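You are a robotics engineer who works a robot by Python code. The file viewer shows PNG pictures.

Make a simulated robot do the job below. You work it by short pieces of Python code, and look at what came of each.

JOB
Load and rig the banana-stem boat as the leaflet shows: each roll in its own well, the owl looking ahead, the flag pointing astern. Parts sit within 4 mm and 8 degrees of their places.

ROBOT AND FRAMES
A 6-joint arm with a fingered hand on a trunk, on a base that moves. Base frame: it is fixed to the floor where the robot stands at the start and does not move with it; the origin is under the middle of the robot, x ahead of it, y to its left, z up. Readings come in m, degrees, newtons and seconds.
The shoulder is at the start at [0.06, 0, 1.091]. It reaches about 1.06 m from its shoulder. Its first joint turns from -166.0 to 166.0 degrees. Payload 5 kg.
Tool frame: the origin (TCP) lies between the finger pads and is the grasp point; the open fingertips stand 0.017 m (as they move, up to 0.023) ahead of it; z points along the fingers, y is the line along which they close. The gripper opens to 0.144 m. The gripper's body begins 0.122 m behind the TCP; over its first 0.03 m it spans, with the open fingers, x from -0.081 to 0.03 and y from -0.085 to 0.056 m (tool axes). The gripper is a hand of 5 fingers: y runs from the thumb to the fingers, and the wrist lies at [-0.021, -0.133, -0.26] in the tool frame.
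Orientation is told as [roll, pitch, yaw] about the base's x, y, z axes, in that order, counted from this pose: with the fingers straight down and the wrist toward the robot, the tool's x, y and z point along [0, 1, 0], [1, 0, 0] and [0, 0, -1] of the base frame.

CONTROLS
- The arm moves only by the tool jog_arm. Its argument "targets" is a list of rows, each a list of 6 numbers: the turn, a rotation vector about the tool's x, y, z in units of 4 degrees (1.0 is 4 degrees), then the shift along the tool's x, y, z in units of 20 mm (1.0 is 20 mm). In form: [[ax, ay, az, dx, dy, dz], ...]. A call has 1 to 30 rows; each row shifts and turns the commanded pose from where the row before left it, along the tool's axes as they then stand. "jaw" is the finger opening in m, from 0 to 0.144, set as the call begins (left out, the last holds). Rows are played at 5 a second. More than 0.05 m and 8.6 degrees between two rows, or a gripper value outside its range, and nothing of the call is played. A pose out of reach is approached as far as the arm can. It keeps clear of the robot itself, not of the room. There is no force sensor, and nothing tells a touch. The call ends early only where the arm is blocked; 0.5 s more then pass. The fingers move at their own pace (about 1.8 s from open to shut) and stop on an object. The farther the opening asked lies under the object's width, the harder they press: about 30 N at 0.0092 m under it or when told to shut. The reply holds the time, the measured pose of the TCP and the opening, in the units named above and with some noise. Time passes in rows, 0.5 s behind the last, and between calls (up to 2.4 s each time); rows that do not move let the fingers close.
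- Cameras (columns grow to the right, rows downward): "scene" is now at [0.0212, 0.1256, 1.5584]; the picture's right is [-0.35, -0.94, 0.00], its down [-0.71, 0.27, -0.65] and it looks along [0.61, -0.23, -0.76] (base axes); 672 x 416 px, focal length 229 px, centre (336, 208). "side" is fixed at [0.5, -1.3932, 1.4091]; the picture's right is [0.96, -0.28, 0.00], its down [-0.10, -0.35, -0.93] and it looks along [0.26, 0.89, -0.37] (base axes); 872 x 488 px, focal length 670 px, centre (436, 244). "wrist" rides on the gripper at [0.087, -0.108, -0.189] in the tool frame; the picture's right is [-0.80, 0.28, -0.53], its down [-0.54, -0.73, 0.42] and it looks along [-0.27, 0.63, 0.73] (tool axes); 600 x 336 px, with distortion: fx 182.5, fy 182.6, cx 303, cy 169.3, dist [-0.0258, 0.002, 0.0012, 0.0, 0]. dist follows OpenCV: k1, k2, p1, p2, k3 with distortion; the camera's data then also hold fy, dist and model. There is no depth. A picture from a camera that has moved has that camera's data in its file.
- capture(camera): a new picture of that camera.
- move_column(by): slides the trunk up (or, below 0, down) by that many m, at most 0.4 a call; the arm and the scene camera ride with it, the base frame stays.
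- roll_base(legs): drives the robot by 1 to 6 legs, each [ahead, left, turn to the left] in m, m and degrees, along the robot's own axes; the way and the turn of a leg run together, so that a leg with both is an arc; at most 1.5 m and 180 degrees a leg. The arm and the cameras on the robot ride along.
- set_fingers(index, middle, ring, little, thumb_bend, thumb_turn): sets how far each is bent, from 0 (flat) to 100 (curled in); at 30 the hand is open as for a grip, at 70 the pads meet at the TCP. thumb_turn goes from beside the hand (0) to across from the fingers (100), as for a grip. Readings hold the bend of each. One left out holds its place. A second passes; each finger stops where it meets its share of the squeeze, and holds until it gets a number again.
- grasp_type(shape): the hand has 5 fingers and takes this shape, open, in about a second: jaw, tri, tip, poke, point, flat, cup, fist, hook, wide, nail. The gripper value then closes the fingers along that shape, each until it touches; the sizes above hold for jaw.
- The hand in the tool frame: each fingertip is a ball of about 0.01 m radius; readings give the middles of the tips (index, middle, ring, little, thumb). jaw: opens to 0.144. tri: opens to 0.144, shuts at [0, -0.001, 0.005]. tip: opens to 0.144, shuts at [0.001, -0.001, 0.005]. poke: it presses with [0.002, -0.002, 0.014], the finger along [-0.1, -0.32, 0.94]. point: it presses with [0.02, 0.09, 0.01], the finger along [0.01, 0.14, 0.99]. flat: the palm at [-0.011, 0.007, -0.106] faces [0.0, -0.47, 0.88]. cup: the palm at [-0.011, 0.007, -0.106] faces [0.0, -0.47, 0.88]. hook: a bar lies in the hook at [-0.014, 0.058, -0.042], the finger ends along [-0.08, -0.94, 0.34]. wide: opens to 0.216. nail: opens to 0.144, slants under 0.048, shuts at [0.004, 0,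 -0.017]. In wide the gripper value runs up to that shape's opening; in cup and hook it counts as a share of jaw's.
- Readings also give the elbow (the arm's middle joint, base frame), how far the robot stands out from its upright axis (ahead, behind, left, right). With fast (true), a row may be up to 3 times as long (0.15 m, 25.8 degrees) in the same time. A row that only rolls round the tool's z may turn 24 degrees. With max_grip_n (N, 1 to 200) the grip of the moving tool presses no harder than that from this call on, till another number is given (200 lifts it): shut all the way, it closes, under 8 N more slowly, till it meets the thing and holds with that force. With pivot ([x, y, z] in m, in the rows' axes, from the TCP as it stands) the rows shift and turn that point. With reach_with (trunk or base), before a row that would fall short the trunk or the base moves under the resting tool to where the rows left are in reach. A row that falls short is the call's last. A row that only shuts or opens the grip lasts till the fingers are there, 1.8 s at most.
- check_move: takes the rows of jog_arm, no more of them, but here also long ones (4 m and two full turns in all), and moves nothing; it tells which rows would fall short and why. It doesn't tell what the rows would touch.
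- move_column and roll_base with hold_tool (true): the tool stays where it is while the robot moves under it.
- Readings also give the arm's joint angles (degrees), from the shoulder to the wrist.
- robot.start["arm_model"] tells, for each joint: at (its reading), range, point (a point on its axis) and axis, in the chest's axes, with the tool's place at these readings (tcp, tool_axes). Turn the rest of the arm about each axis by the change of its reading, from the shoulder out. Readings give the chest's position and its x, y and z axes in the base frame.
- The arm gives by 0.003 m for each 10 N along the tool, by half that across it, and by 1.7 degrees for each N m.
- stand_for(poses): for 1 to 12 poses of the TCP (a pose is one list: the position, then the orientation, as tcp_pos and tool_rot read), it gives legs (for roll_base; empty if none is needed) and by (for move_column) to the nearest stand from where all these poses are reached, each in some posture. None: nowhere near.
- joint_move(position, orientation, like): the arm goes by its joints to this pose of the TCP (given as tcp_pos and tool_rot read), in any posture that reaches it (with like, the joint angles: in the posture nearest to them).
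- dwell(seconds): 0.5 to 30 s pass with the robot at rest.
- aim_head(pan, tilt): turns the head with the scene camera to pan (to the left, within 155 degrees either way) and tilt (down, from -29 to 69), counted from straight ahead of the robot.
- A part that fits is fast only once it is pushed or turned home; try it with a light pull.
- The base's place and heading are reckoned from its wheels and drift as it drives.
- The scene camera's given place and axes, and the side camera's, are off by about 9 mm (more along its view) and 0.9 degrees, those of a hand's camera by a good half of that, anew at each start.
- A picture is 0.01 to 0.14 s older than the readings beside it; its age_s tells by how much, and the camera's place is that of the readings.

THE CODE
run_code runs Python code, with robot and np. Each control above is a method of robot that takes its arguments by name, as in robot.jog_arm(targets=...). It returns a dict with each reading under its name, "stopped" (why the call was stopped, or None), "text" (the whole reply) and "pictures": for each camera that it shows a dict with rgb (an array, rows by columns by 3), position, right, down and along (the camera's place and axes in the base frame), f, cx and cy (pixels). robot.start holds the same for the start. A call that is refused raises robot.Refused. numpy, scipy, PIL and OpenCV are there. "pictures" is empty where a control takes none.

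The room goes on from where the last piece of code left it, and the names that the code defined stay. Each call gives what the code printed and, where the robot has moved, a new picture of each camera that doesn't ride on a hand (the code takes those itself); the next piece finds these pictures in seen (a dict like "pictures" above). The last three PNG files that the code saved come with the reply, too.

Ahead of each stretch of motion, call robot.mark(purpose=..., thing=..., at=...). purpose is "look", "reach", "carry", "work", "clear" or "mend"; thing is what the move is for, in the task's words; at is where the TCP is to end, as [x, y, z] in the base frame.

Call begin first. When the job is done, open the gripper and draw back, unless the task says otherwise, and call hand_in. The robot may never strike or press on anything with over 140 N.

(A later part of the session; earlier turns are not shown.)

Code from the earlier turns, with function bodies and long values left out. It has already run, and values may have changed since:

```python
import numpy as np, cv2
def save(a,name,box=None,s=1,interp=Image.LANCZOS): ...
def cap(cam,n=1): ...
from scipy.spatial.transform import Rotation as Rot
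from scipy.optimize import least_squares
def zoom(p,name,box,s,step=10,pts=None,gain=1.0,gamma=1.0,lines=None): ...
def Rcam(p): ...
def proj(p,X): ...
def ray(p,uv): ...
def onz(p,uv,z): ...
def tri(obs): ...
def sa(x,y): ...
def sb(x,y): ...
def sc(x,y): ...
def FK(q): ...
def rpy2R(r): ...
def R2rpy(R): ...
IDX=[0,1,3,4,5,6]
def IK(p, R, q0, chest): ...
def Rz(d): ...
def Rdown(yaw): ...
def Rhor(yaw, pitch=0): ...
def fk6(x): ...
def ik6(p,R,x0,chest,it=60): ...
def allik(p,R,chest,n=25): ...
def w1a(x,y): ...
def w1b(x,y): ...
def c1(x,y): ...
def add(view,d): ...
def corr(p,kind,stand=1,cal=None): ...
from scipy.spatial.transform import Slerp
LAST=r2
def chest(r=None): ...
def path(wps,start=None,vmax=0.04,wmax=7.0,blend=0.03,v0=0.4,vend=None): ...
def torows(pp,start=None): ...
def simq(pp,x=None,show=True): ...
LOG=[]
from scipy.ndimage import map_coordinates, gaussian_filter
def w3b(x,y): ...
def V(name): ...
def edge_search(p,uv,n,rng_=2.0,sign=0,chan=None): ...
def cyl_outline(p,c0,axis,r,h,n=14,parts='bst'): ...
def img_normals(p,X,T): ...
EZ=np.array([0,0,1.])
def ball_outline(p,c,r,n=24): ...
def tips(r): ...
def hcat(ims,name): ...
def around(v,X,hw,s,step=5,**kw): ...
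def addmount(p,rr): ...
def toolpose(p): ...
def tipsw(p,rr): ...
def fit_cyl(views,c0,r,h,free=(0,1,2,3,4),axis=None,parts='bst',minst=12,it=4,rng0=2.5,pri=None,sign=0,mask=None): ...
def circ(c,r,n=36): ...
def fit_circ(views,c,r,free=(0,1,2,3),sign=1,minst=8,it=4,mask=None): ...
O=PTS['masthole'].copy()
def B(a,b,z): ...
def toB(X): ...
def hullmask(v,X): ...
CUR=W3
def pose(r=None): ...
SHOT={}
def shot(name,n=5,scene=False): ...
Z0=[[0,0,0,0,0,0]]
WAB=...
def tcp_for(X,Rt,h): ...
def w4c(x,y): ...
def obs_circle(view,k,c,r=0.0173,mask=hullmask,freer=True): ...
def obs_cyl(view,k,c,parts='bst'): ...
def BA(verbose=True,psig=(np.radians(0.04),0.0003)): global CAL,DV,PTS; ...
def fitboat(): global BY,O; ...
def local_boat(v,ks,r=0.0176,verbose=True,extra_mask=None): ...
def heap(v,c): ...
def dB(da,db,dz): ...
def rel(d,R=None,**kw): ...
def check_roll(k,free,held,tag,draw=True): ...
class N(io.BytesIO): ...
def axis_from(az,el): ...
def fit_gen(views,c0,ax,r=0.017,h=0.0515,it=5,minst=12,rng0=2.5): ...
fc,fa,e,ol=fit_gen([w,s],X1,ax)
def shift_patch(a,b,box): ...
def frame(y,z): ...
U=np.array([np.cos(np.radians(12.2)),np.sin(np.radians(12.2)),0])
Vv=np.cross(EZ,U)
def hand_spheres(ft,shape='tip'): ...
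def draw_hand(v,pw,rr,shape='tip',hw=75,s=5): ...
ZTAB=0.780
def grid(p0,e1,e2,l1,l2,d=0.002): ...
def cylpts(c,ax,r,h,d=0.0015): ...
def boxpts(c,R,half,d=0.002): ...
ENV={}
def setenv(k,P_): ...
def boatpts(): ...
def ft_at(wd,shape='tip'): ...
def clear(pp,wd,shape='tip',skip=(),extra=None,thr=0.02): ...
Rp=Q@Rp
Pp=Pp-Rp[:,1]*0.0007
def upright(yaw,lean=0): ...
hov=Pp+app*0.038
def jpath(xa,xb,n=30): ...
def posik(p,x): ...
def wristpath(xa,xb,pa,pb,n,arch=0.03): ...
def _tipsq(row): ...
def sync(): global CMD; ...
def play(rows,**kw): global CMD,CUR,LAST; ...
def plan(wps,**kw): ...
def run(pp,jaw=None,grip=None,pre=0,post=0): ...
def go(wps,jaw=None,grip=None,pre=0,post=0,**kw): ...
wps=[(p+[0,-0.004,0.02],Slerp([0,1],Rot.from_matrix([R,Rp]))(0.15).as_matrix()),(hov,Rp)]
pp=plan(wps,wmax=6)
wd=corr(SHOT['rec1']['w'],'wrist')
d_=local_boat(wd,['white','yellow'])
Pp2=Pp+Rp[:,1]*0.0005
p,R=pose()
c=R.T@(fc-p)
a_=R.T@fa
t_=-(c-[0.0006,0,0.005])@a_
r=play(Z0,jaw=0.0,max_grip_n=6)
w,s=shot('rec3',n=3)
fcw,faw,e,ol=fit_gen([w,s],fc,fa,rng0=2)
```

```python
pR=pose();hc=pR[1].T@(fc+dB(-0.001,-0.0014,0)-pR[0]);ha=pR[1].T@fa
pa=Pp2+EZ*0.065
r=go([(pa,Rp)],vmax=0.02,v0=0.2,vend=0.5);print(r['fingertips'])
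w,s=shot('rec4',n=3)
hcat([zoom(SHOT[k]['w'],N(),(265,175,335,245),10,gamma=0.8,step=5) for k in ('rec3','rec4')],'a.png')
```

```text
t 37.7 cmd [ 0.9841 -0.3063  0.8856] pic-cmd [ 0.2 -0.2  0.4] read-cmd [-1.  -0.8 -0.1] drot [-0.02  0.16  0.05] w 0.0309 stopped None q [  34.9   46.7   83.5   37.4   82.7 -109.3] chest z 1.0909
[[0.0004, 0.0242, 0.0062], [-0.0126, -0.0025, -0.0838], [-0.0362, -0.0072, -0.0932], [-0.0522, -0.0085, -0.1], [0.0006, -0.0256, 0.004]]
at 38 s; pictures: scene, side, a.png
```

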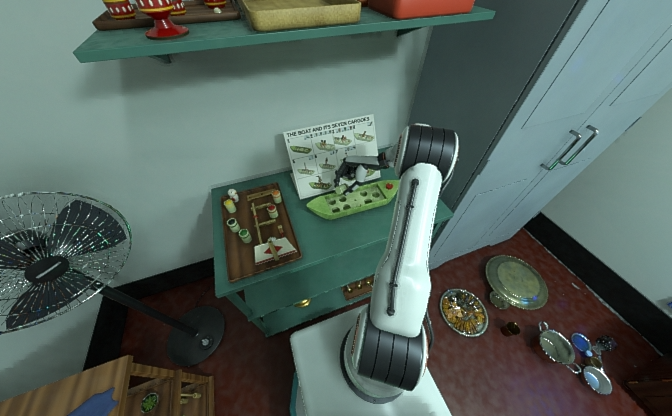

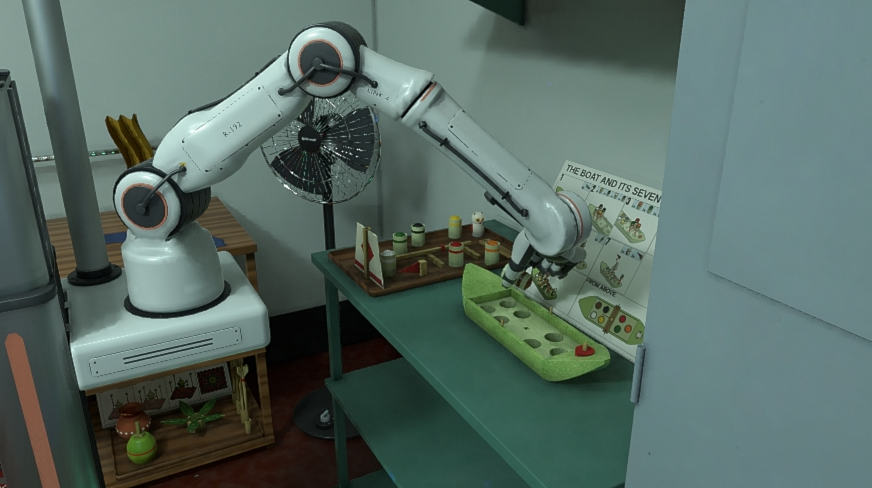

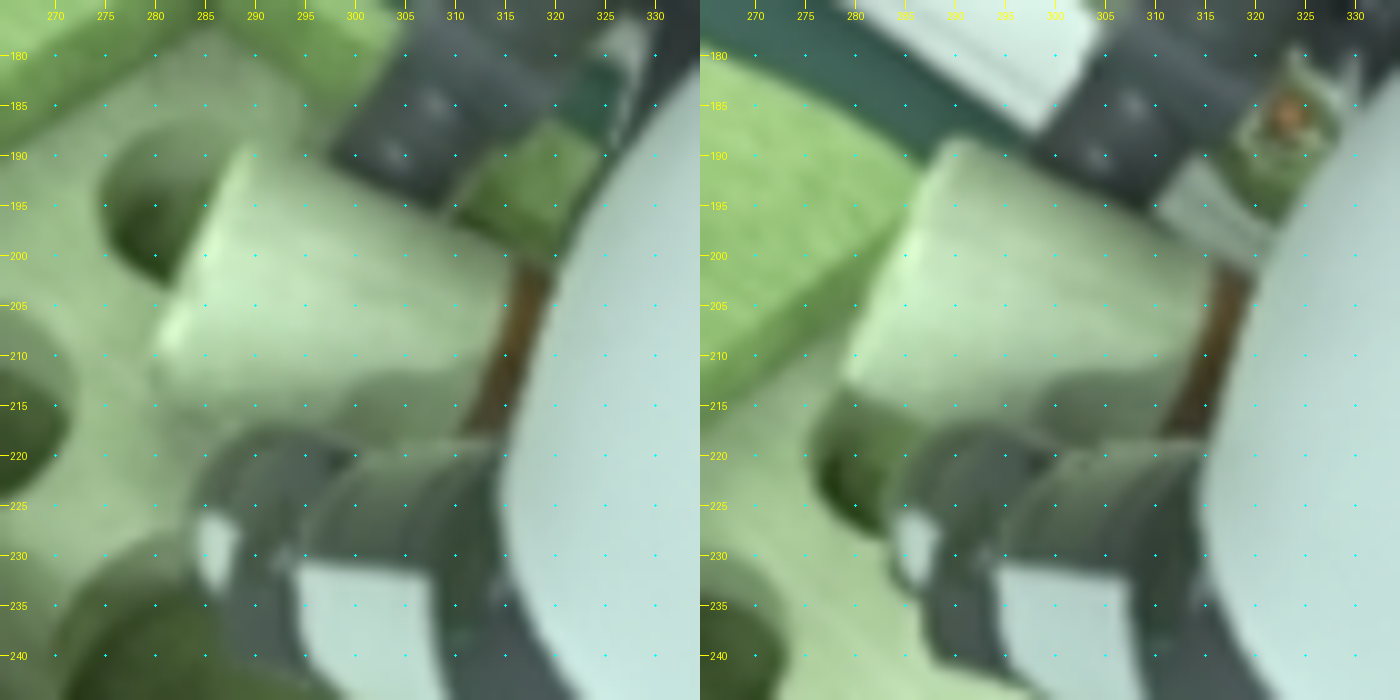

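```python
def resample(fine,start,vmax=0.04,wmax=7.0,v0=0.35,vend=0.3):
    pts=[start]+fine
    c=np.array([max(np.linalg.norm(pts[i+1][0]-pts[i][0])/vmax,np.degrees(Rot.from_matrix(pts[i][1].T@pts[i+1][1]).magnitude())/wmax,1e-6) for i in range(len(fine))])
    T=np.r_[0,np.cumsum(c)];t=np.linspace(0,T[-1],500);sp=np.minimum(1,np.minimum(np.sqrt(v0**2+0.6*t),np.sqrt(vend**2+0.4*(T[-1]-t))))
    tau=np.r_[0,np.cumsum(np.diff(t)/sp[1:])];n=int(np.ceil(tau[-1]));ts=np.clip(np.interp(np.linspace(0,tau[-1],n+1)[1:],tau,t),0,T[-1])
    sl=Slerp(T,Rot.from_matrix([q[1] for q in pts]));return [(np.array([np.interp(s_,T,[q[0][k] for q in pts]) for k in range(3)]),sl(s_).as_matrix()) for s_ in ts]
n_t=ha;Rf=upright(56,4);spot=U*0.77+Vv*-0.72+EZ*ZTAB
Pf=spot+EZ*0.0015-Rf@hc;print(Pf,hc,ha)
pb=Pf+EZ*0.055;xa=np.array(LAST['joint angles'])[IDX];xa=ik6(*CMD,xa,chest())[0];xb=ik6(pb,Rf,[50,40,135,-20,-85,-50],chest())[0]
fine=wristpath(xa,xb,CMD[0],pb,80,0.025)+[(pb-EZ*0.04*t,Rf) for t in np.linspace(0.1,1,10)]
pp=resample(fine,CMD,vmax=0.025,wmax=7);ex={'roll%d'%i:(*(hc+ha*t),0.021) for i,t in enumerate((.012,.04))}
o=simq(pp,xa);print(clear(pp,0.029,skip=('brown',),extra=ex,thr=0.04));ck=robot.check_move(targets=torows(pp,CMD))['text'];print(ck)
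assert 'every row' in ck
robot.mark(purpose="mend",thing="stand the brown roll upright on the table",at=Pf.round(3).tolist())
r=run(pp);print(r['fingertips'])
w,s=shot('rec5',n=4);p,R=CMD;c=p+R@hc;a_=R@ha
c2,a2,e,ol=fit_gen([w,s],c,a_,rng0=2);print(c,a_,c2,a2,e)
hcat([around(v,c+a_*.02,hw,750/2/hw,pts=proj(v,cyl_outline(v,c,a_,.017,.0515)[0]),step=0,gain=1.2) for v,hw in ((w,45),(s,45))],'a.png')
```

```text
[ 0.9047 -0.5394  0.8039] [ 0.0213 -0.0013  0.0069] [-0.9798 -0.0001 -0.2002]
rows 22 q end [ 54.  44. 132. -20. -90. -52.] min [  21.   14.   85.  -23.  -90. -108.] max [ 54.  45. 140.  37.  80. -50.] err 0.1 sv 0.8 step 14.9
{'boat': (14.7, 'dip0', 21), 'table': (7.5, 'roll0', 21)}
every row is in reach
fingertips at the last pose, as now bent (base frame): [[0.923, -0.523, 0.818], [0.838, -0.498, 0.853], [0.834, -0.5, 0.879], [0.832, -0.5, 0.896], [0.893, -0.563, 0.818]]
t 42.5 cmd [ 0.9047 -0.5394  0.8189] pic-cmd [-0.3 -0.2 -0.3] read-cmd [-0.4 -1.4 -1.2] drot [-0.1   0.19  0.04] w 0.0309 stopped None q [ 53.7  44.2 132.1 -20.6 -89.2 -51.4] chest z 1.0906
[[0.0004, 0.0242, 0.0062], [-0.0126, -0.0025, -0.0838], [-0.0362, -0.0072, -0.0932], [-0.0522, -0.0085, -0.1], [0.0004, -0.0258, 0.0039]]
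[ 0.9048 -0.541   0.7965] [ 0.0578 -0.039   0.9976] [ 0.906  -0.5413  0.7961] [ 0.0155 -0.0307  0.9994] 0.3451906959758305
at 43 s; pictures: scene, side, a.png
```

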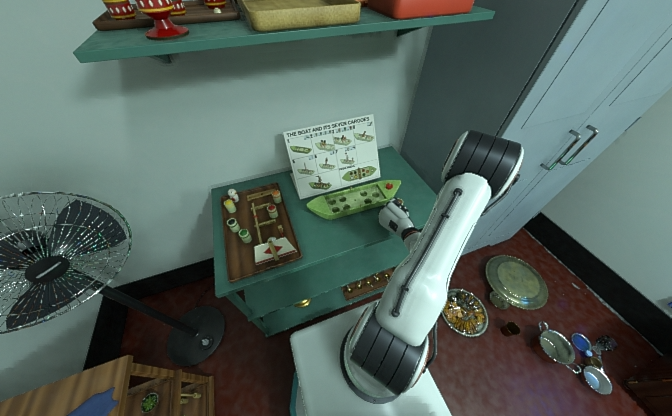

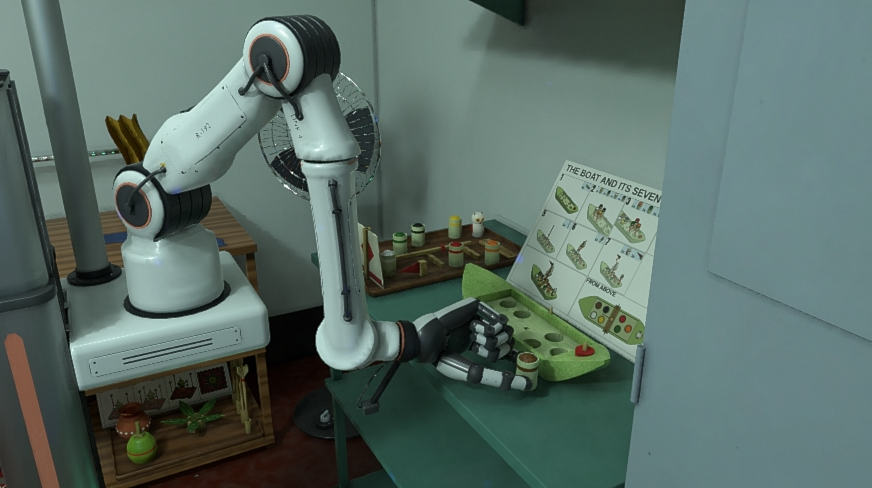

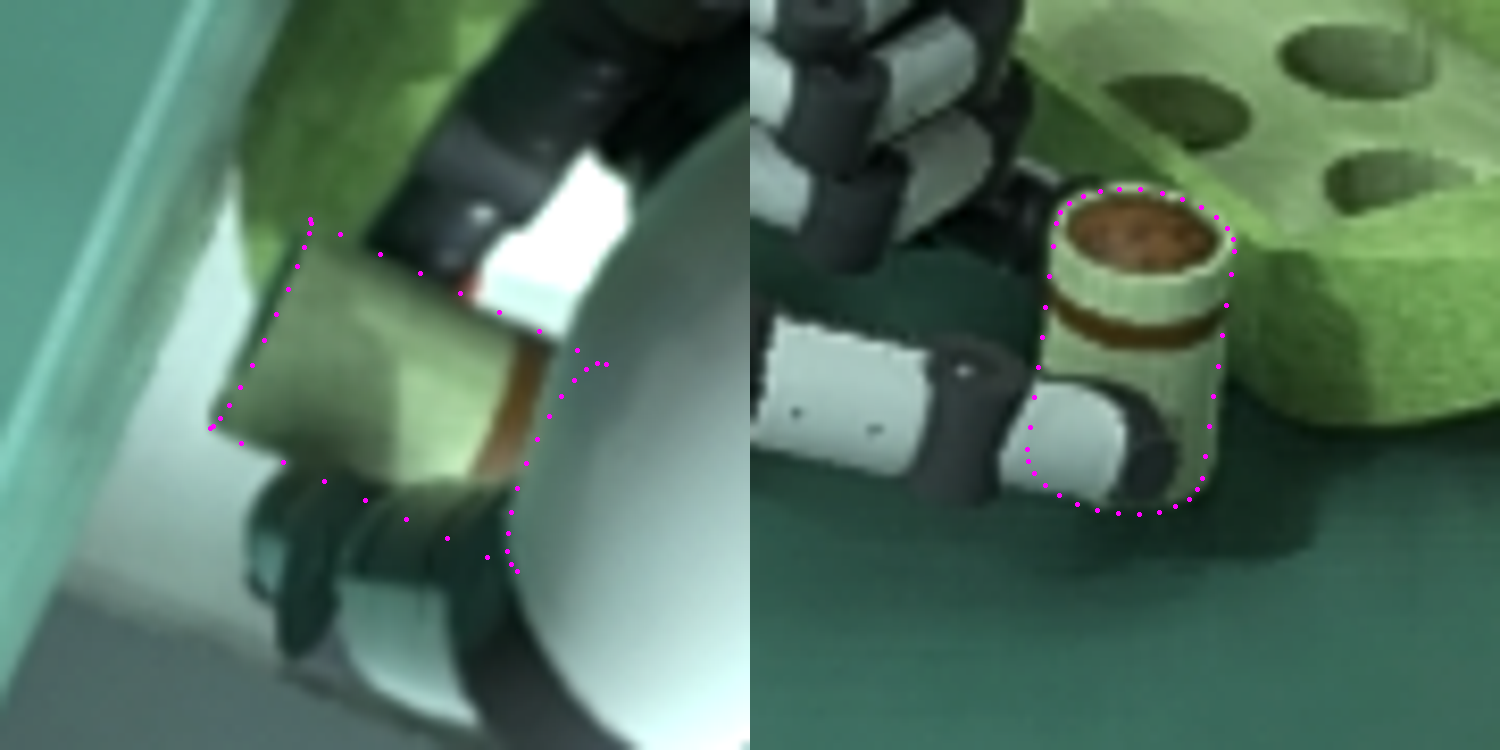

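```python
p,R=CMD;pp=plan([(p-EZ*0.0156,R)],vmax=0.006,v0=0.5,vend=0.2);print(clear(pp,0.029,skip=('brown',)))
r=run(pp)
w,s=shot('rec6',n=2);p,R=CMD;c=p+R@hc;a_=R@ha
ims=[around(v,c+a_*.02,hw,380/2/hw,pts=proj(v,cyl_outline(v,c,a_,.017,.0515)[0]),step=0,gain=1.2) for v,hw in ((w,35),(s,30))]
print(r['fingertips'])
if 0.026<r['grip_width']<0.034:
    r=play(Z0,jaw=0.052)
    w,s=shot('rec7',n=3);ims+=[around(v,c+a_*.02,hw,380/2/hw,pts=proj(v,cyl_outline(v,c,a_,.017,.0515)[0]),step=0,gain=1.2) for v,hw in ((w,35),(s,30))]
hcat(ims,'a.png')
```

```text
{'boat': (14.6, 'dip0', 2), 'table': (11.2, 'thumb', 4)}
t 43.8 cmd [ 0.9047 -0.5394  0.8033] pic-cmd [-2.3 -1.3  0.6] read-cmd [-0.2  0.2 -1.3] drot [0.07 0.26 0.21] w 0.0309 stopped None q [ 53.8  46.9 130.9 -19.9 -90.5 -52.1] chest z 1.0905
[[0.0004, 0.0242, 0.0062], [-0.0126, -0.0025, -0.0838], [-0.0362, -0.0072, -0.0932], [-0.0522, -0.0085, -0.1], [0.0004, -0.0258, 0.0039]]
t 45.5 cmd [ 0.9047 -0.5394  0.8033] pic-cmd [-2.3 -1.4  0.8] read-cmd [-0.2  0.1 -1. ] drot [0.07 0.28 0.2 ] w 0.0526 stopped None q [ 53.8  46.9 130.9 -20.  -90.4 -52.1] chest z 1.0906
at 46 s; pictures: scene, side, a.png
```

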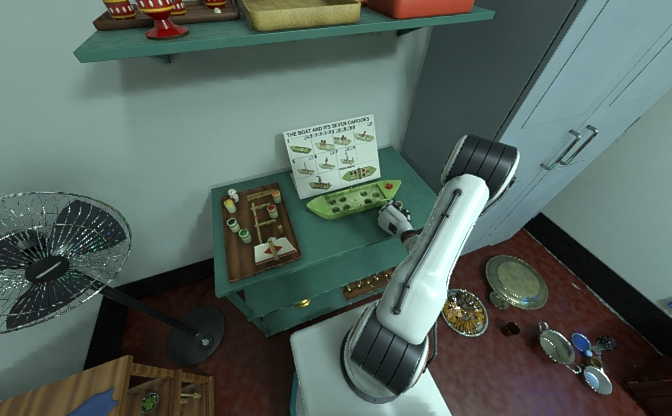

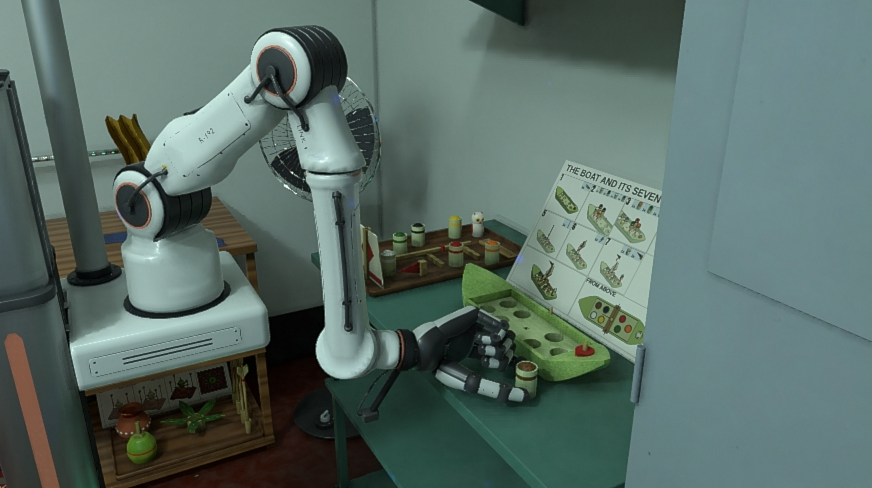

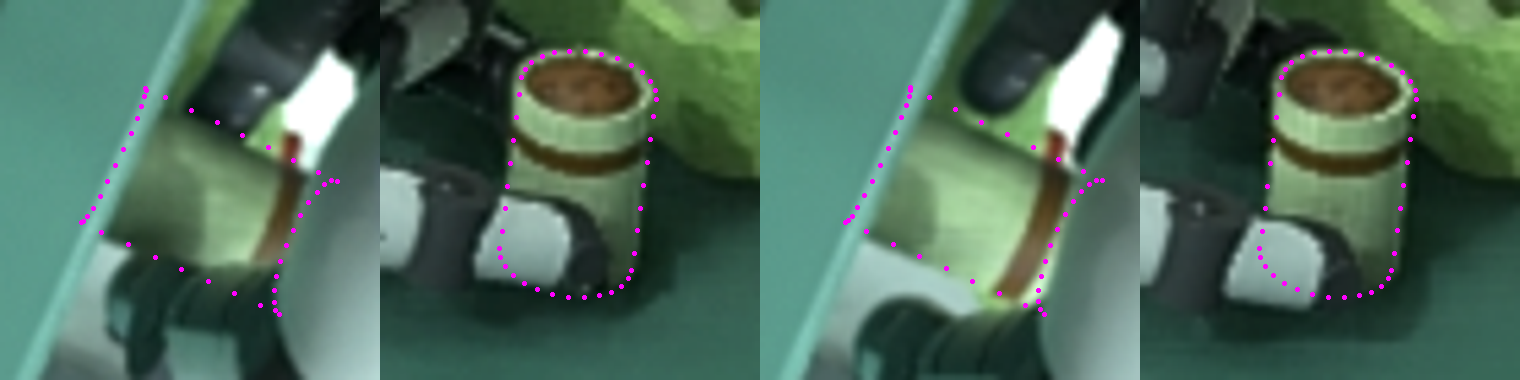

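```python
w,s=shot('rec8',n=3)
x,e,n=fit_cyl([s],np.r_[c[:2],0.7796],0.017,0.0515,free=(0,1),parts='st');print(x,e,n,c);bro=x[:3].copy();bro[:2]=(bro[:2]+c[:2])/2
setenv('brown',cylpts(bro,EZ,.017,.053))
p,R=CMD;back=-R[:,2]*[1,1,0];back/=np.linalg.norm(back)
p1=p+back*0.012+EZ*0.03;p2=p+back*0.02+EZ*0.08
tgt=np.r_[bro[:2],0.895];Rt=Rdown(50)
x0=ik6(*CMD,np.array(LAST['joint angles'])[IDX],chest())[0];xa=ik6(p2,R,x0,chest())[0];xb=ik6(tgt,Rt,[50,38,87,20,77,-130],chest())[0]
fine=path([(p1,R),(p2,R)],start=CMD,vmax=0.004,v0=1,vend=1)+wristpath(xa,xb,p2,tgt,80,0.02)
pp=resample(fine,CMD,vmax=0.03,wmax=7.5);o=simq(pp,x0);print(clear(pp,0.052,thr=0.04));ck=robot.check_move(targets=torows(pp,CMD))['text'];print(ck,xb.round(0))
assert 'every row' in ck and len(pp)<=30
robot.mark(purpose="mend",thing="regrip the brown roll from above",at=np.r_[bro[:2],0.826].round(3).tolist())
r=run(pp)
```

```text
[ 0.9077 -0.5391  0.7796  0.017   0.0515  0.      0.    ] 0.08832193590741048 [np.int64(35)] [ 0.9048 -0.541   0.7809]
rows 19 q end [  50.   35.   90.   23.   73. -132.] min [  32.   11.   90.  -23.  -90. -132.] max [ 54.  45. 143.  23.  73. -50.] err 0.1 sv 0.3 step 14.8
{'boat': (10.4, 'dip0', 0), 'table': (25.0, 'thumb', 0), 'brown': (9.7, 'tip0', 0)}
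every row is in reach
fingertips at the last pose, as now bent (base frame): [[0.928, -0.512, 0.889], [0.911, -0.552, 0.962], [0.926, -0.57, 0.974], [0.939, -0.582, 0.984], [0.882, -0.568, 0.891]] [  50.   35.   90.   23.   73. -132.]
t 50.5 cmd [ 0.9062 -0.54    0.895 ] pic-cmd [-1.5  0.7 -0.3] read-cmd [-1.6  0.7 -0.6] drot [ 0.06 -0.09 -0.17] w 0.0528 stopped None q [  50.4   34.4   90.9   22.9   72.5 -132.4] chest z 1.0905
at 51 s; pictures: scene, side
```

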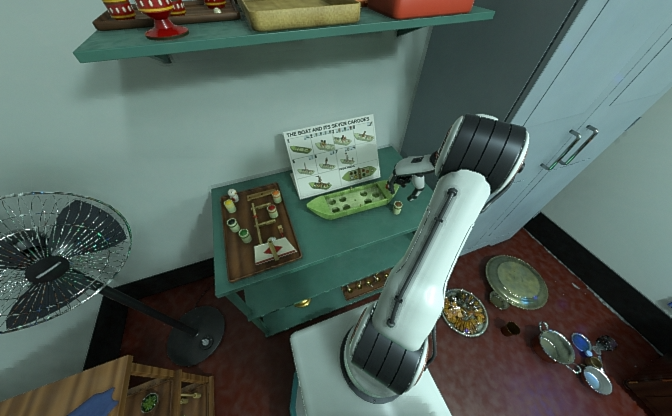

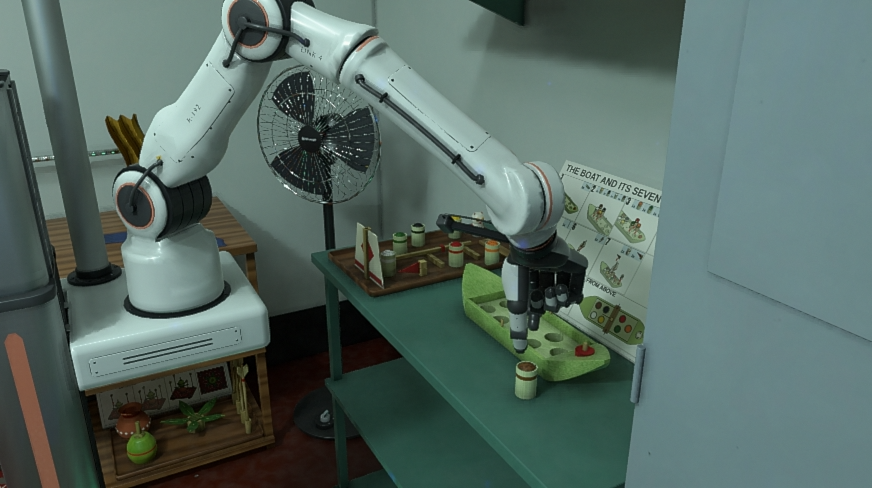

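```python
def shape(sh):
    global LAST,CUR
    r=robot.grasp_type(shape=sh);LAST=r;LOG.append(r);CUR=robot.capture(camera='wrist')['pictures']['wrist'];print(r['t'],r['grip_width'],r['fingertips'],r['bend']);return r
r=shape('tri')
w,s=shot('rec9',n=4)
x,e,n=fit_cyl([w,s],bro,0.017,0.0515,free=(0,1,2));print(x,e,n)
x,e,n=fit_cyl([w],bro,0.017,0.0515,free=(0,1));print(x,e,n)
print(local_boat(w,list(WAB)))
zoom(w,'a.png',(150,0,450,336),4,step=0)
zoom(s,'b.png',(470,230,630,410),7,gain=1.3)
```

```text
51.4 0.1361 [[0.0112, 0.0771, 0.0071], [-0.0128, 0.0777, 0.0052], [-0.0354, -0.0102, -0.0781], [-0.0513, -0.0122, -0.0874], [0.0, -0.083, 0.0032]] [32.0, 32.0, 95.0, 96.0, 32.0, 97.0]
[ 0.9067 -0.5407  0.781   0.017   0.0515  0.      0.    ] 0.1632540477668181 [np.int64(55), np.int64(46)]
[ 0.9073 -0.5406  0.7796  0.017   0.0515  0.      0.    ] 0.18250811979246898 [np.int64(53)]
  boat shift mm [-0.87 -0.13] n 212 res 0.22
[-0.0009 -0.0001]
at 52 s; pictures: scene, side, a.png, b.png
```

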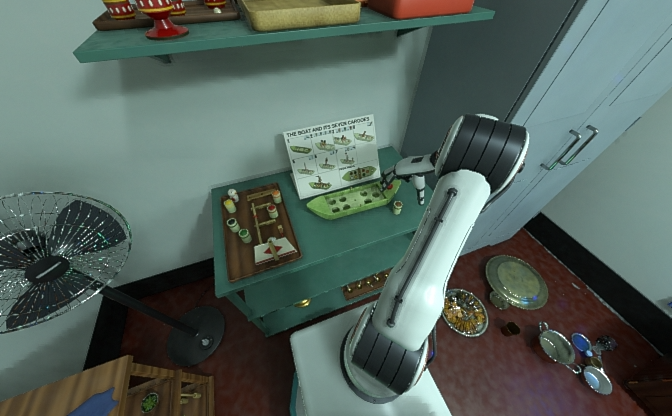

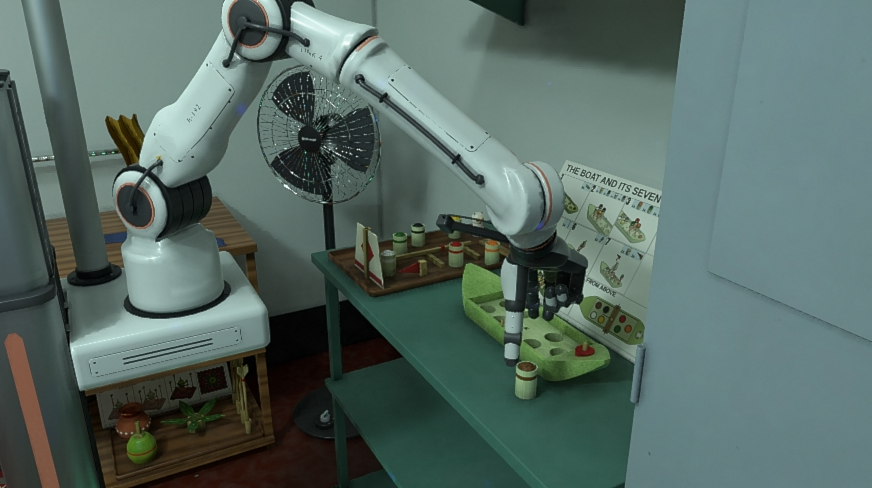

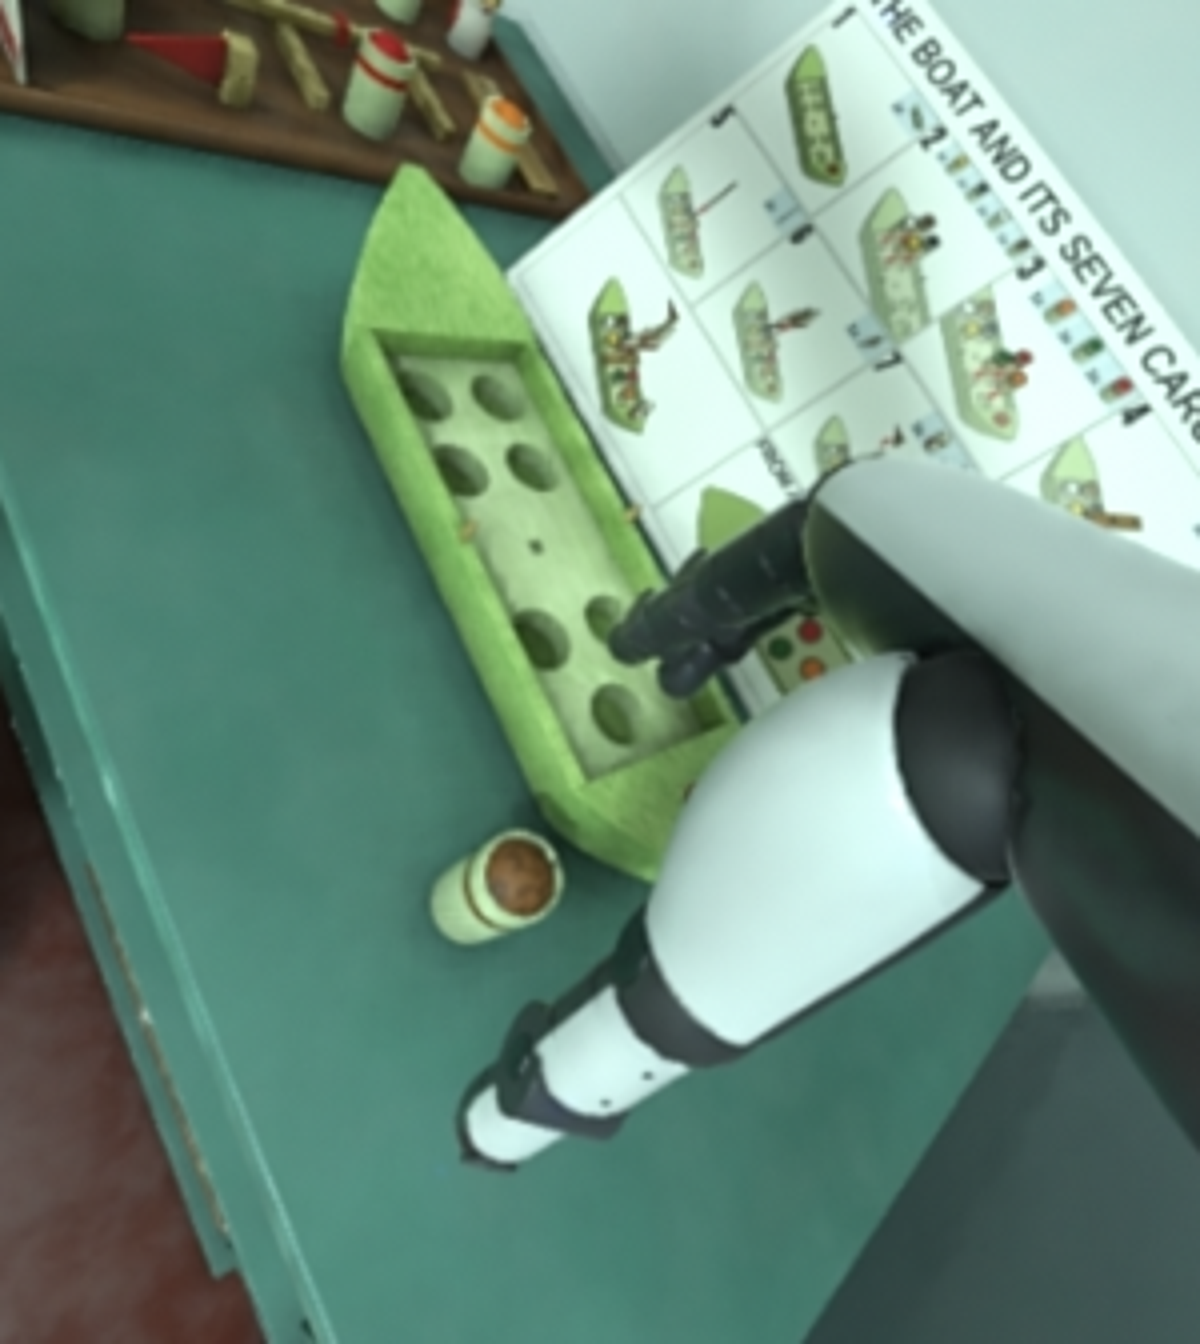

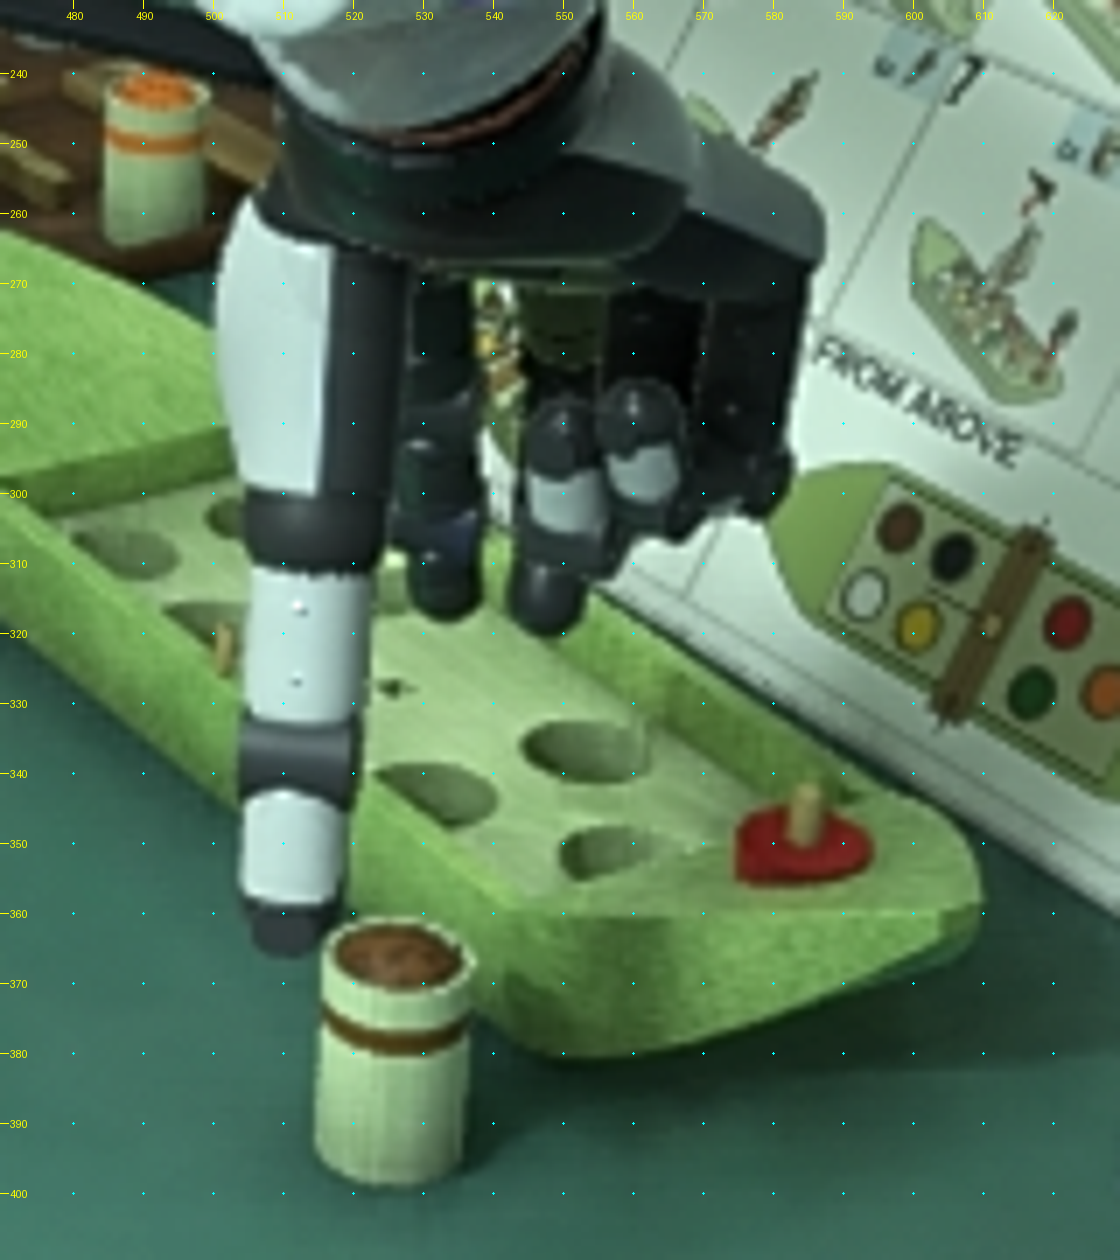

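```python
def ft_tri(extra=0.0):
    return [[0.0112,0.0208+extra/2,0.0068],[-0.0128,0.0208+extra/2,0.0055],[-0.035,-0.01,-0.08],[-0.0515,-0.012,-0.09],[0.0,-0.0263-extra/2,0.0037]]
ZW=O[2]-0.015
def seated(k): return cylpts(B(*WAB[k],ZW),EZ,.017,.0525)
for k in WAB: setenv('in_'+k,seated(k))
def survey(k,present,yaws,hgt=0.048,extra=0.008):
    out=[]
    for yaw in yaws:
        Rt=Rdown(yaw);pt=B(*WAB[k],ZW)-Rt@np.array([-0.0006,-0.0012,hgt]);sk=[e for e in ENV if (e.startswith('in_') and e[3:] not in present)]+['brown']
        c=clear([(pt,Rt),(pt+EZ*.01,Rt)],ft_tri(extra),'tri',skip=sk);nb=min([v[0] for e,v in c.items() if e!='boat']+[20])
        out.append((yaw,nb,c['boat'][0]))
    return out
Y=list(range(-50,150,10))
for k,pres in (('brown',[]),('black',['brown']),('white',['brown']),('yellow',['brown','black','white']),('white',['brown','black','yellow']),('black',['brown','white','yellow']),('yellow',['brown','white']),('yellow',['brown','black']),('brown',['yellow','white','black'])):
    print(k,pres,[o for o in survey(k,pres,Y) if o[1]>0.5])
for k,pres in (('orange',[]),('green',['orange']),('red',['orange','green']),('red',['orange']),('green',['orange','red'])):
    print(k,pres,[o for o in survey(k,pres+['brown','white','yellow','black'],Y) if o[1]>0.5])
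```

```text
brown [] [(-50, 20, -0.8), (-40, 20, -1.5), (-30, 20, -1.5), (-20, 20, -1.5), (-10, 20, -1.6), (0, 20, -1.6), (10, 20, -1.6), (20, 20, -1.1), (30, 20, -0.3), (40, 20, -0.6), (50, 20, -1.3), (60, 20, -1.9), (70, 20, -2.3), (80, 20, -2.3), (90, 20, -2.1), (100, 20, -1.5), (110, 20, -0.8), (120, 20, -1.1), (130, 20, -1.1), (140, 20, -0.9)]
black ['brown'] [(-40, 4.9, -1.5), (-30, 9.9, -1.6), (-20, 14.9, -1.6), (-10, 20.0, -1.5), (0, 20, -1.6), (10, 20, -1.6), (20, 15.1, -1.1), (30, 10.1, -0.2), (40, 5.3, -0.3), (50, 1.0, -0.3)]
white ['brown'] [(-50, 5.4, 0.5), (-40, 1.0, 1.4), (70, 4.3, -2.3), (80, 9.1, -2.3), (90, 14.0, -2.0), (100, 19.0, -1.5), (110, 20, -0.8), (120, 20, -1.1), (130, 17.0, -1.1), (140, 11.9, -1.5)]
yellow ['brown', 'black', 'white'] [(-40, 1.0, 3.4)]
white ['brown', 'black', 'yellow'] [(70, 2.1, -2.3), (140, 4.9, -1.5)]
black ['brown', 'white', 'yellow'] [(-40, 4.9, -1.5), (-30, 6.9, -1.6), (-20, 2.1, -1.6), (50, 1.0, -0.3)]
yellow ['brown', 'white'] [(-40, 4.9, 3.4), (-30, 9.9, 1.6), (-20, 14.9, 0.8), (-10, 20.0, 0.5), (0, 19.7, 0.5), (10, 12.5, 0.5), (20, 6.3, 0.5), (30, 1.9, 0.6), (50, 1.0, 1.2)]
yellow ['brown', 'black'] [(-50, 5.4, 6.2), (-40, 1.0, 3.4), (70, 0.9, 5.0), (80, 1.9, 8.4), (90, 5.7, 11.4), (100, 11.5, 7.2), (110, 18.6, 3.6), (120, 20, 0.9), (130, 17.0, -0.7), (140, 11.9, -1.5)]
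brown ['yellow', 'white', 'black'] [(-20, 2.1, -1.5), (50, 5.0, -1.3), (60, 6.8, -1.9), (70, 2.1, -2.3), (140, 1.0, -0.9)]
orange [] [(-50, 20, -1.3), (-40, 20, -1.0), (-30, 20, -0.5), (-20, 20, 0.3), (-10, 20, 1.4), (0, 20, 3.7), (10, 20, 7.0), (20, 20, 11.0), (30, 20, 9.9), (40, 20, 6.2), (50, 20, 3.4), (60, 20, 1.6), (70, 20, 0.7), (80, 20, -0.0), (90, 20, -0.5), (100, 20, -0.7), (110, 20, -0.6), (120, 20, -0.2), (130, 20, 0.4), (140, 20, 1.2)]
green ['orange'] [(-10, 0.7, 0.5), (0, 6.7, 0.5), (10, 11.0, 0.5), (20, 15.7, 0.5), (30, 20, 0.5), (40, 20, 0.6), (50, 20, 1.2), (60, 20, 2.6), (70, 20, 5.0), (80, 15.1, 8.4), (90, 10.3, 11.4), (100, 5.9, 7.2), (110, 2.3, 3.6)]
red ['orange', 'green'] [(-50, 8.0, -0.8), (-40, 11.9, -1.5), (-30, 6.9, -1.6), (-20, 2.1, -1.6), (50, 4.7, -0.3), (60, 1.4, -0.3), (90, 1.2, 3.7), (100, 3.7, 7.0), (110, 7.1, 11.0), (120, 10.2, 9.9), (130, 5.4, 6.2), (140, 1.0, 3.4)]
red ['orange'] [(-50, 8.0, -0.8), (-40, 12.4, -1.5), (-30, 17.3, -1.6), (-20, 20, -1.6), (-10, 20, -1.5), (0, 20, -1.6), (10, 20, -1.6), (20, 18.6, -1.1), (30, 13.6, -0.3), (40, 8.8, -0.3), (50, 4.7, -0.3), (60, 1.4, -0.3), (90, 1.2, 3.7), (100, 3.7, 7.0), (110, 7.1, 11.0), (120, 11.9, 9.9), (130, 17.4, 6.2), (140, 20, 3.4)]
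green ['orange', 'red'] [(70, 4.3, 5.0), (80, 9.1, 8.4), (90, 10.3, 11.4), (100, 5.9, 7.2), (110, 2.3, 3.6)]
at 52 s; pictures: none, as the robot has not moved
```

```python
bro=np.array([0.9072,-0.5407,0.7798]);setenv('brown',cylpts(bro,EZ,.017,.053))
HT=np.array([-0.0007,-0.0022,0.049]);Rt=Rdown(50);tg=bro-Rt@HT
INS=[k for k in ENV if k.startswith('in_')];INENV={k:ENV.pop(k) for k in INS}
pp=plan([(tg+EZ*0.03,Rt),(tg,Rt)],vmax=0.011,v0=0.3,vend=0.3);print(len(pp),clear(pp,ft_tri(0.018),'tri'))
r=run(pp,jaw=0.046);print(r['fingertips'])
w,s=shot('br2_pre',n=3)
x,e,n=fit_cyl([w],bro,0.017,0.0515,free=(0,1),sign=-1);p,R=pose();h=R.T@(x[:3]-p);print('in tool',h,e,n)
ims=[around(v,bro+EZ*.03,hw,380/2/hw,step=0,gain=1.2) for v,hw in ((w,35),(s,35))]
if np.abs(h-HT)[:2].max()<0.003:
    r=play(Z0,jaw=0.0,max_grip_n=8);print(r['fingertips'])
    w,s=shot('br2_grip',n=4);x,e,n=fit_cyl([w],x[:3],0.017,0.0515,free=(0,1),parts='bs',sign=-1);p,R=pose();held=R.T@(x[:3]-p);print('held',held,e,n)
    ims+=[around(v,bro+EZ*.03,hw,380/2/hw,step=0,gain=1.2,pts=proj(v,cyl_outline(v,x[:3],EZ,.017,.0515)[0])) for v,hw in ((w,35),(s,35))]
hcat(ims,'a.png')
```

```text
9 {'boat': (5.1, 'tip1', 8), 'brown': (5.6, 'thumb', 8)}
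t 53.8 cmd [ 0.9081 -0.5386  0.8288] pic-cmd [-0.9  0.9  0.4] read-cmd [-1.  -0.7 -0.2] drot [-0.04 -0.1  -0.15] w 0.0454 stopped None q [  50.1   40.4   91.5   27.7   66.6 -135.6] chest z 1.0906
[[0.0124, 0.0325, 0.0054], [-0.0119, 0.0338, 0.0059], [-0.0344, -0.0105, -0.0789], [-0.0501, -0.0115, -0.0877], [0.0001, -0.0349, 0.0049]]
in tool [-0.0014 -0.003   0.0494] 0.12910503873558457 [np.int64(41)]
t 55.3 cmd [ 0.9081 -0.5386  0.8288] pic-cmd [-1.   0.9  0.2] read-cmd [-1.1 -0.6 -0.4] drot [-0.04 -0.1  -0.15] w 0.0267 stopped None q [  50.1   40.4   91.5   27.7   66.6 -135.7] chest z 1.0905
[[0.0119, 0.021, 0.0062], [-0.0121, 0.0228, 0.0047], [-0.0352, -0.0103, -0.0858], [-0.0513, -0.0103, -0.0938], [0.0003, -0.0249, 0.0047]]
held [-0.0018  0.0007  0.0492] 0.09489470362811933 [np.int64(26)]
at 55 s; pictures: scene, side, a.png
```

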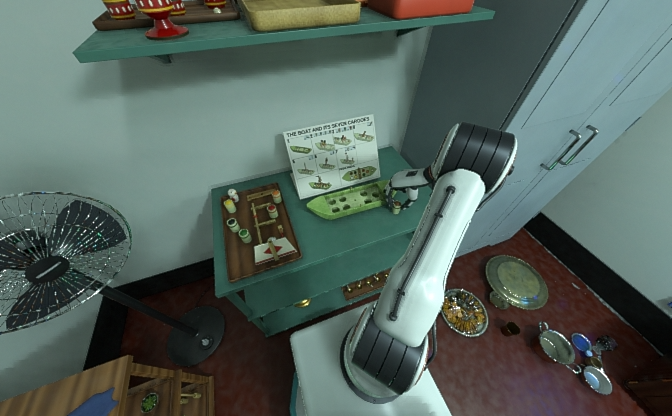

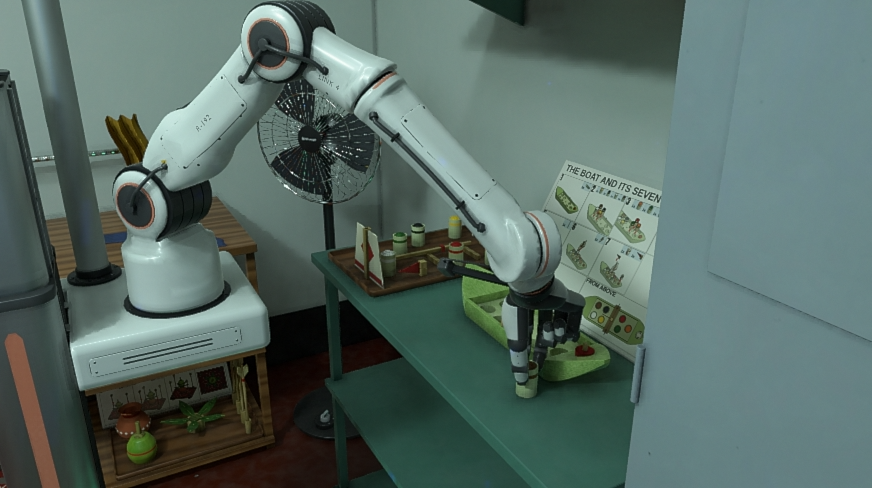

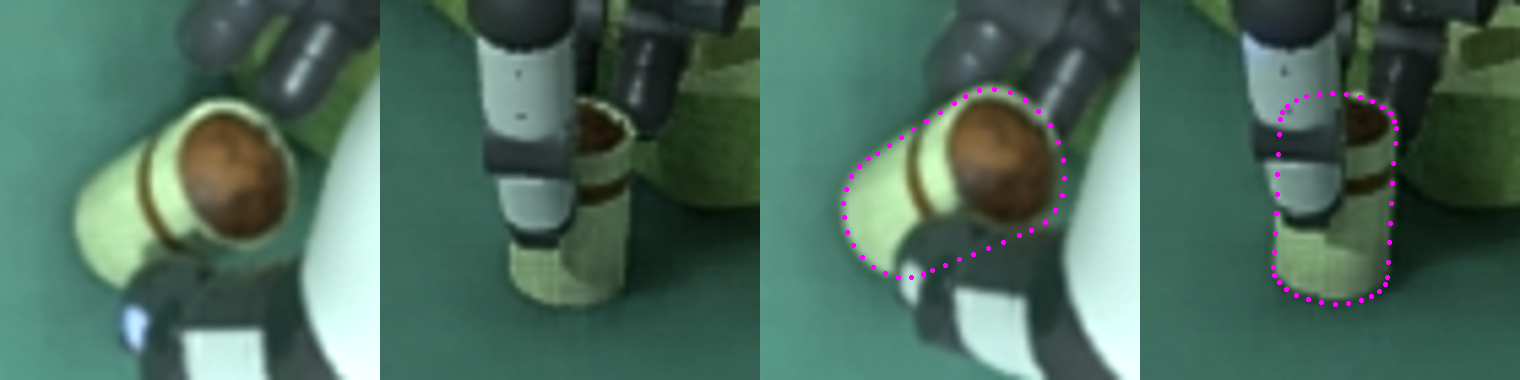

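```python
def from_tips(ft):
    ft=np.array(ft)[[0,1,4],:2];s_=least_squares(lambda c:np.linalg.norm(ft-c[:2],axis=1)-c[2]-[0,0,0.0005],[0,0,0.025]);return s_.x
print(from_tips(LAST['fingertips']))
held=np.array([-0.0016,0.0005,0.0491])
def carry_roll(k,yaw,held,zfoot=0.8125,zc=0.905,via=None,go_=True):
    Rt=Rdown(yaw);tg=B(*WAB[k],zfoot)-Rt@held;p,R=CMD
    wps=[(np.r_[p[:2],zc],R)]+(via or [])+[(np.r_[tg[:2],zc],Rt),(tg,Rt)]
    pp=plan(wps,blend=0.028,v0=0.3,vend=0.15);simq(pp)
    ex={'roll%d'%i:(*(held+[0.012*np.cos(a),0.012*np.sin(a),-0.005]),0.006) for i,a in enumerate(np.arange(0,6.2,0.785))}
    print(clear(pp,ft_tri(),'tri',skip=(k,),extra=ex))
    if go_:
        robot.mark(purpose="carry",thing=k+" roll to its well",at=(B(*WAB[k],ZW)-Rt@held).round(3).tolist())
        return run(pp)
r=carry_roll('brown',38,held,zc=0.905);print(r['fingertips'])
def measure_roll(k,free,held,tag,n=4):
    w,s=shot(tag,n=n);p,R=pose();c=p+R@held;ab=np.array(WAB[k])
    def occl(v,X):
        ok=np.ones(len(X),bool)
        for e in ENV:
            if e.startswith('in_'):
                for t in np.arange(0.004,0.09,0.005):
                    d=v['position']-X;Y_=X+d/np.linalg.norm(d,axis=1)[:,None]*t;cc=B(*WAB[e[3:]],0);ok&=~((np.linalg.norm(Y_[:,:2]-cc[:2],axis=1)<0.020)&(Y_[:,2]<0.845))
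        S=np.array(list(hand_spheres(LAST['fingertips'],LAST['shape']).values())[3:]);C_=np.vstack([p+S[:,:3]@R.T,[c+EZ*h for h in (0.004,0.015,0.03,0.045)]]);rr=np.r_[S[:,3]+0.004,[0.0205]*4]
        d=X-v['position'];d/=np.linalg.norm(d,axis=1)[:,None];Cc=C_-v['position']
        return ok&(np.linalg.norm(np.cross(d[:,None,:],Cc[None]),axis=2)>rr).all(1)
    dw=local_boat(w,free,extra_mask=occl) if free else np.zeros(2)
    x,e,n1=fit_cyl([w],c,0.017,0.0515,free=(0,1),parts='b',sign=-1,minst=25,rng0=1.5)
    cc=CMD[0]+CMD[1]@held
    x2,e2,n2=fit_cyl([s],cc,0.017,0.0515,free=(0,1),parts='bs',minst=12)
    e_model=toB(c)[:2]-ab-dw
    print('cmd',((toB(cc)[:2]-ab)*1000).round(2),'| wrist model',(e_model*1000).round(2),'z',c[2].round(4),'| wrist edge',((toB(x[:3])[:2]-ab-dw)*1000).round(2),n1,'| side',((toB(x2[:3])[:2]-ab)*1000).round(2),'lat',((toB(x2[:3])[:2]-ab)@[0.56,0.83]*1000).round(2),'(wrist lat',(e_model@[.56,.83]*1000).round(2),')',n2)
    hcat([around(v,c+[0,0,.015],hw,750/2/hw,pts=list(proj(v,cyl_outline(v,c_,EZ,0.017,0.0515)[0]))+list(proj(v,circ(B(*(ab+d),O[2]),0.0176,24)[0])),step=0,gain=1.1) for v,hw,d,c_ in ((w,30,dw,c),(s,25,0*dw,cc))],'a.png')
    return e_model
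e=measure_roll('brown',['white','yellow','black','brown'],held,'br2_hov')
```

```text
[-0.0017  0.0003  0.0248]
rows 13 q end [  20.   29.  106.   48.   36. -103.] min [  20.   25.   91.   23.   36. -135.] max [ 50.  39. 106.  48.  72. -98.] err 0.0 sv 6.9 step 5.6
{'boat': (8.6, 'roll3', 12), 'table': (16.6, 'roll7', 0)}
t 59.0 cmd [ 0.9866 -0.2646  0.8616] pic-cmd [-0.5  0.4 -0.2] read-cmd [-0.2  1.2 -1.5] drot [0.11 0.03 0.11] w 0.0267 stopped None q [  20.2   28.9  105.5   47.8   36.5 -102.6] chest z 1.0914
[[0.0119, 0.021, 0.0062], [-0.0121, 0.0228, 0.0047], [-0.0355, -0.0057, -0.0921], [-0.0522, -0.008, -0.0993], [0.0003, -0.0249, 0.0047]]
  boat shift mm [ 0.76 -0.07] n 106 res 0.08
cmd [-0.  0.] | wrist model [-1.37 -0.3 ] z 0.8123 | wrist edge [-1.08 -0.32] [np.int64(11)] | side [-3.63  0.54] lat -1.59 (wrist lat -1.02 ) [np.int64(33)]
at 59 s; pictures: scene, side, a.png
```

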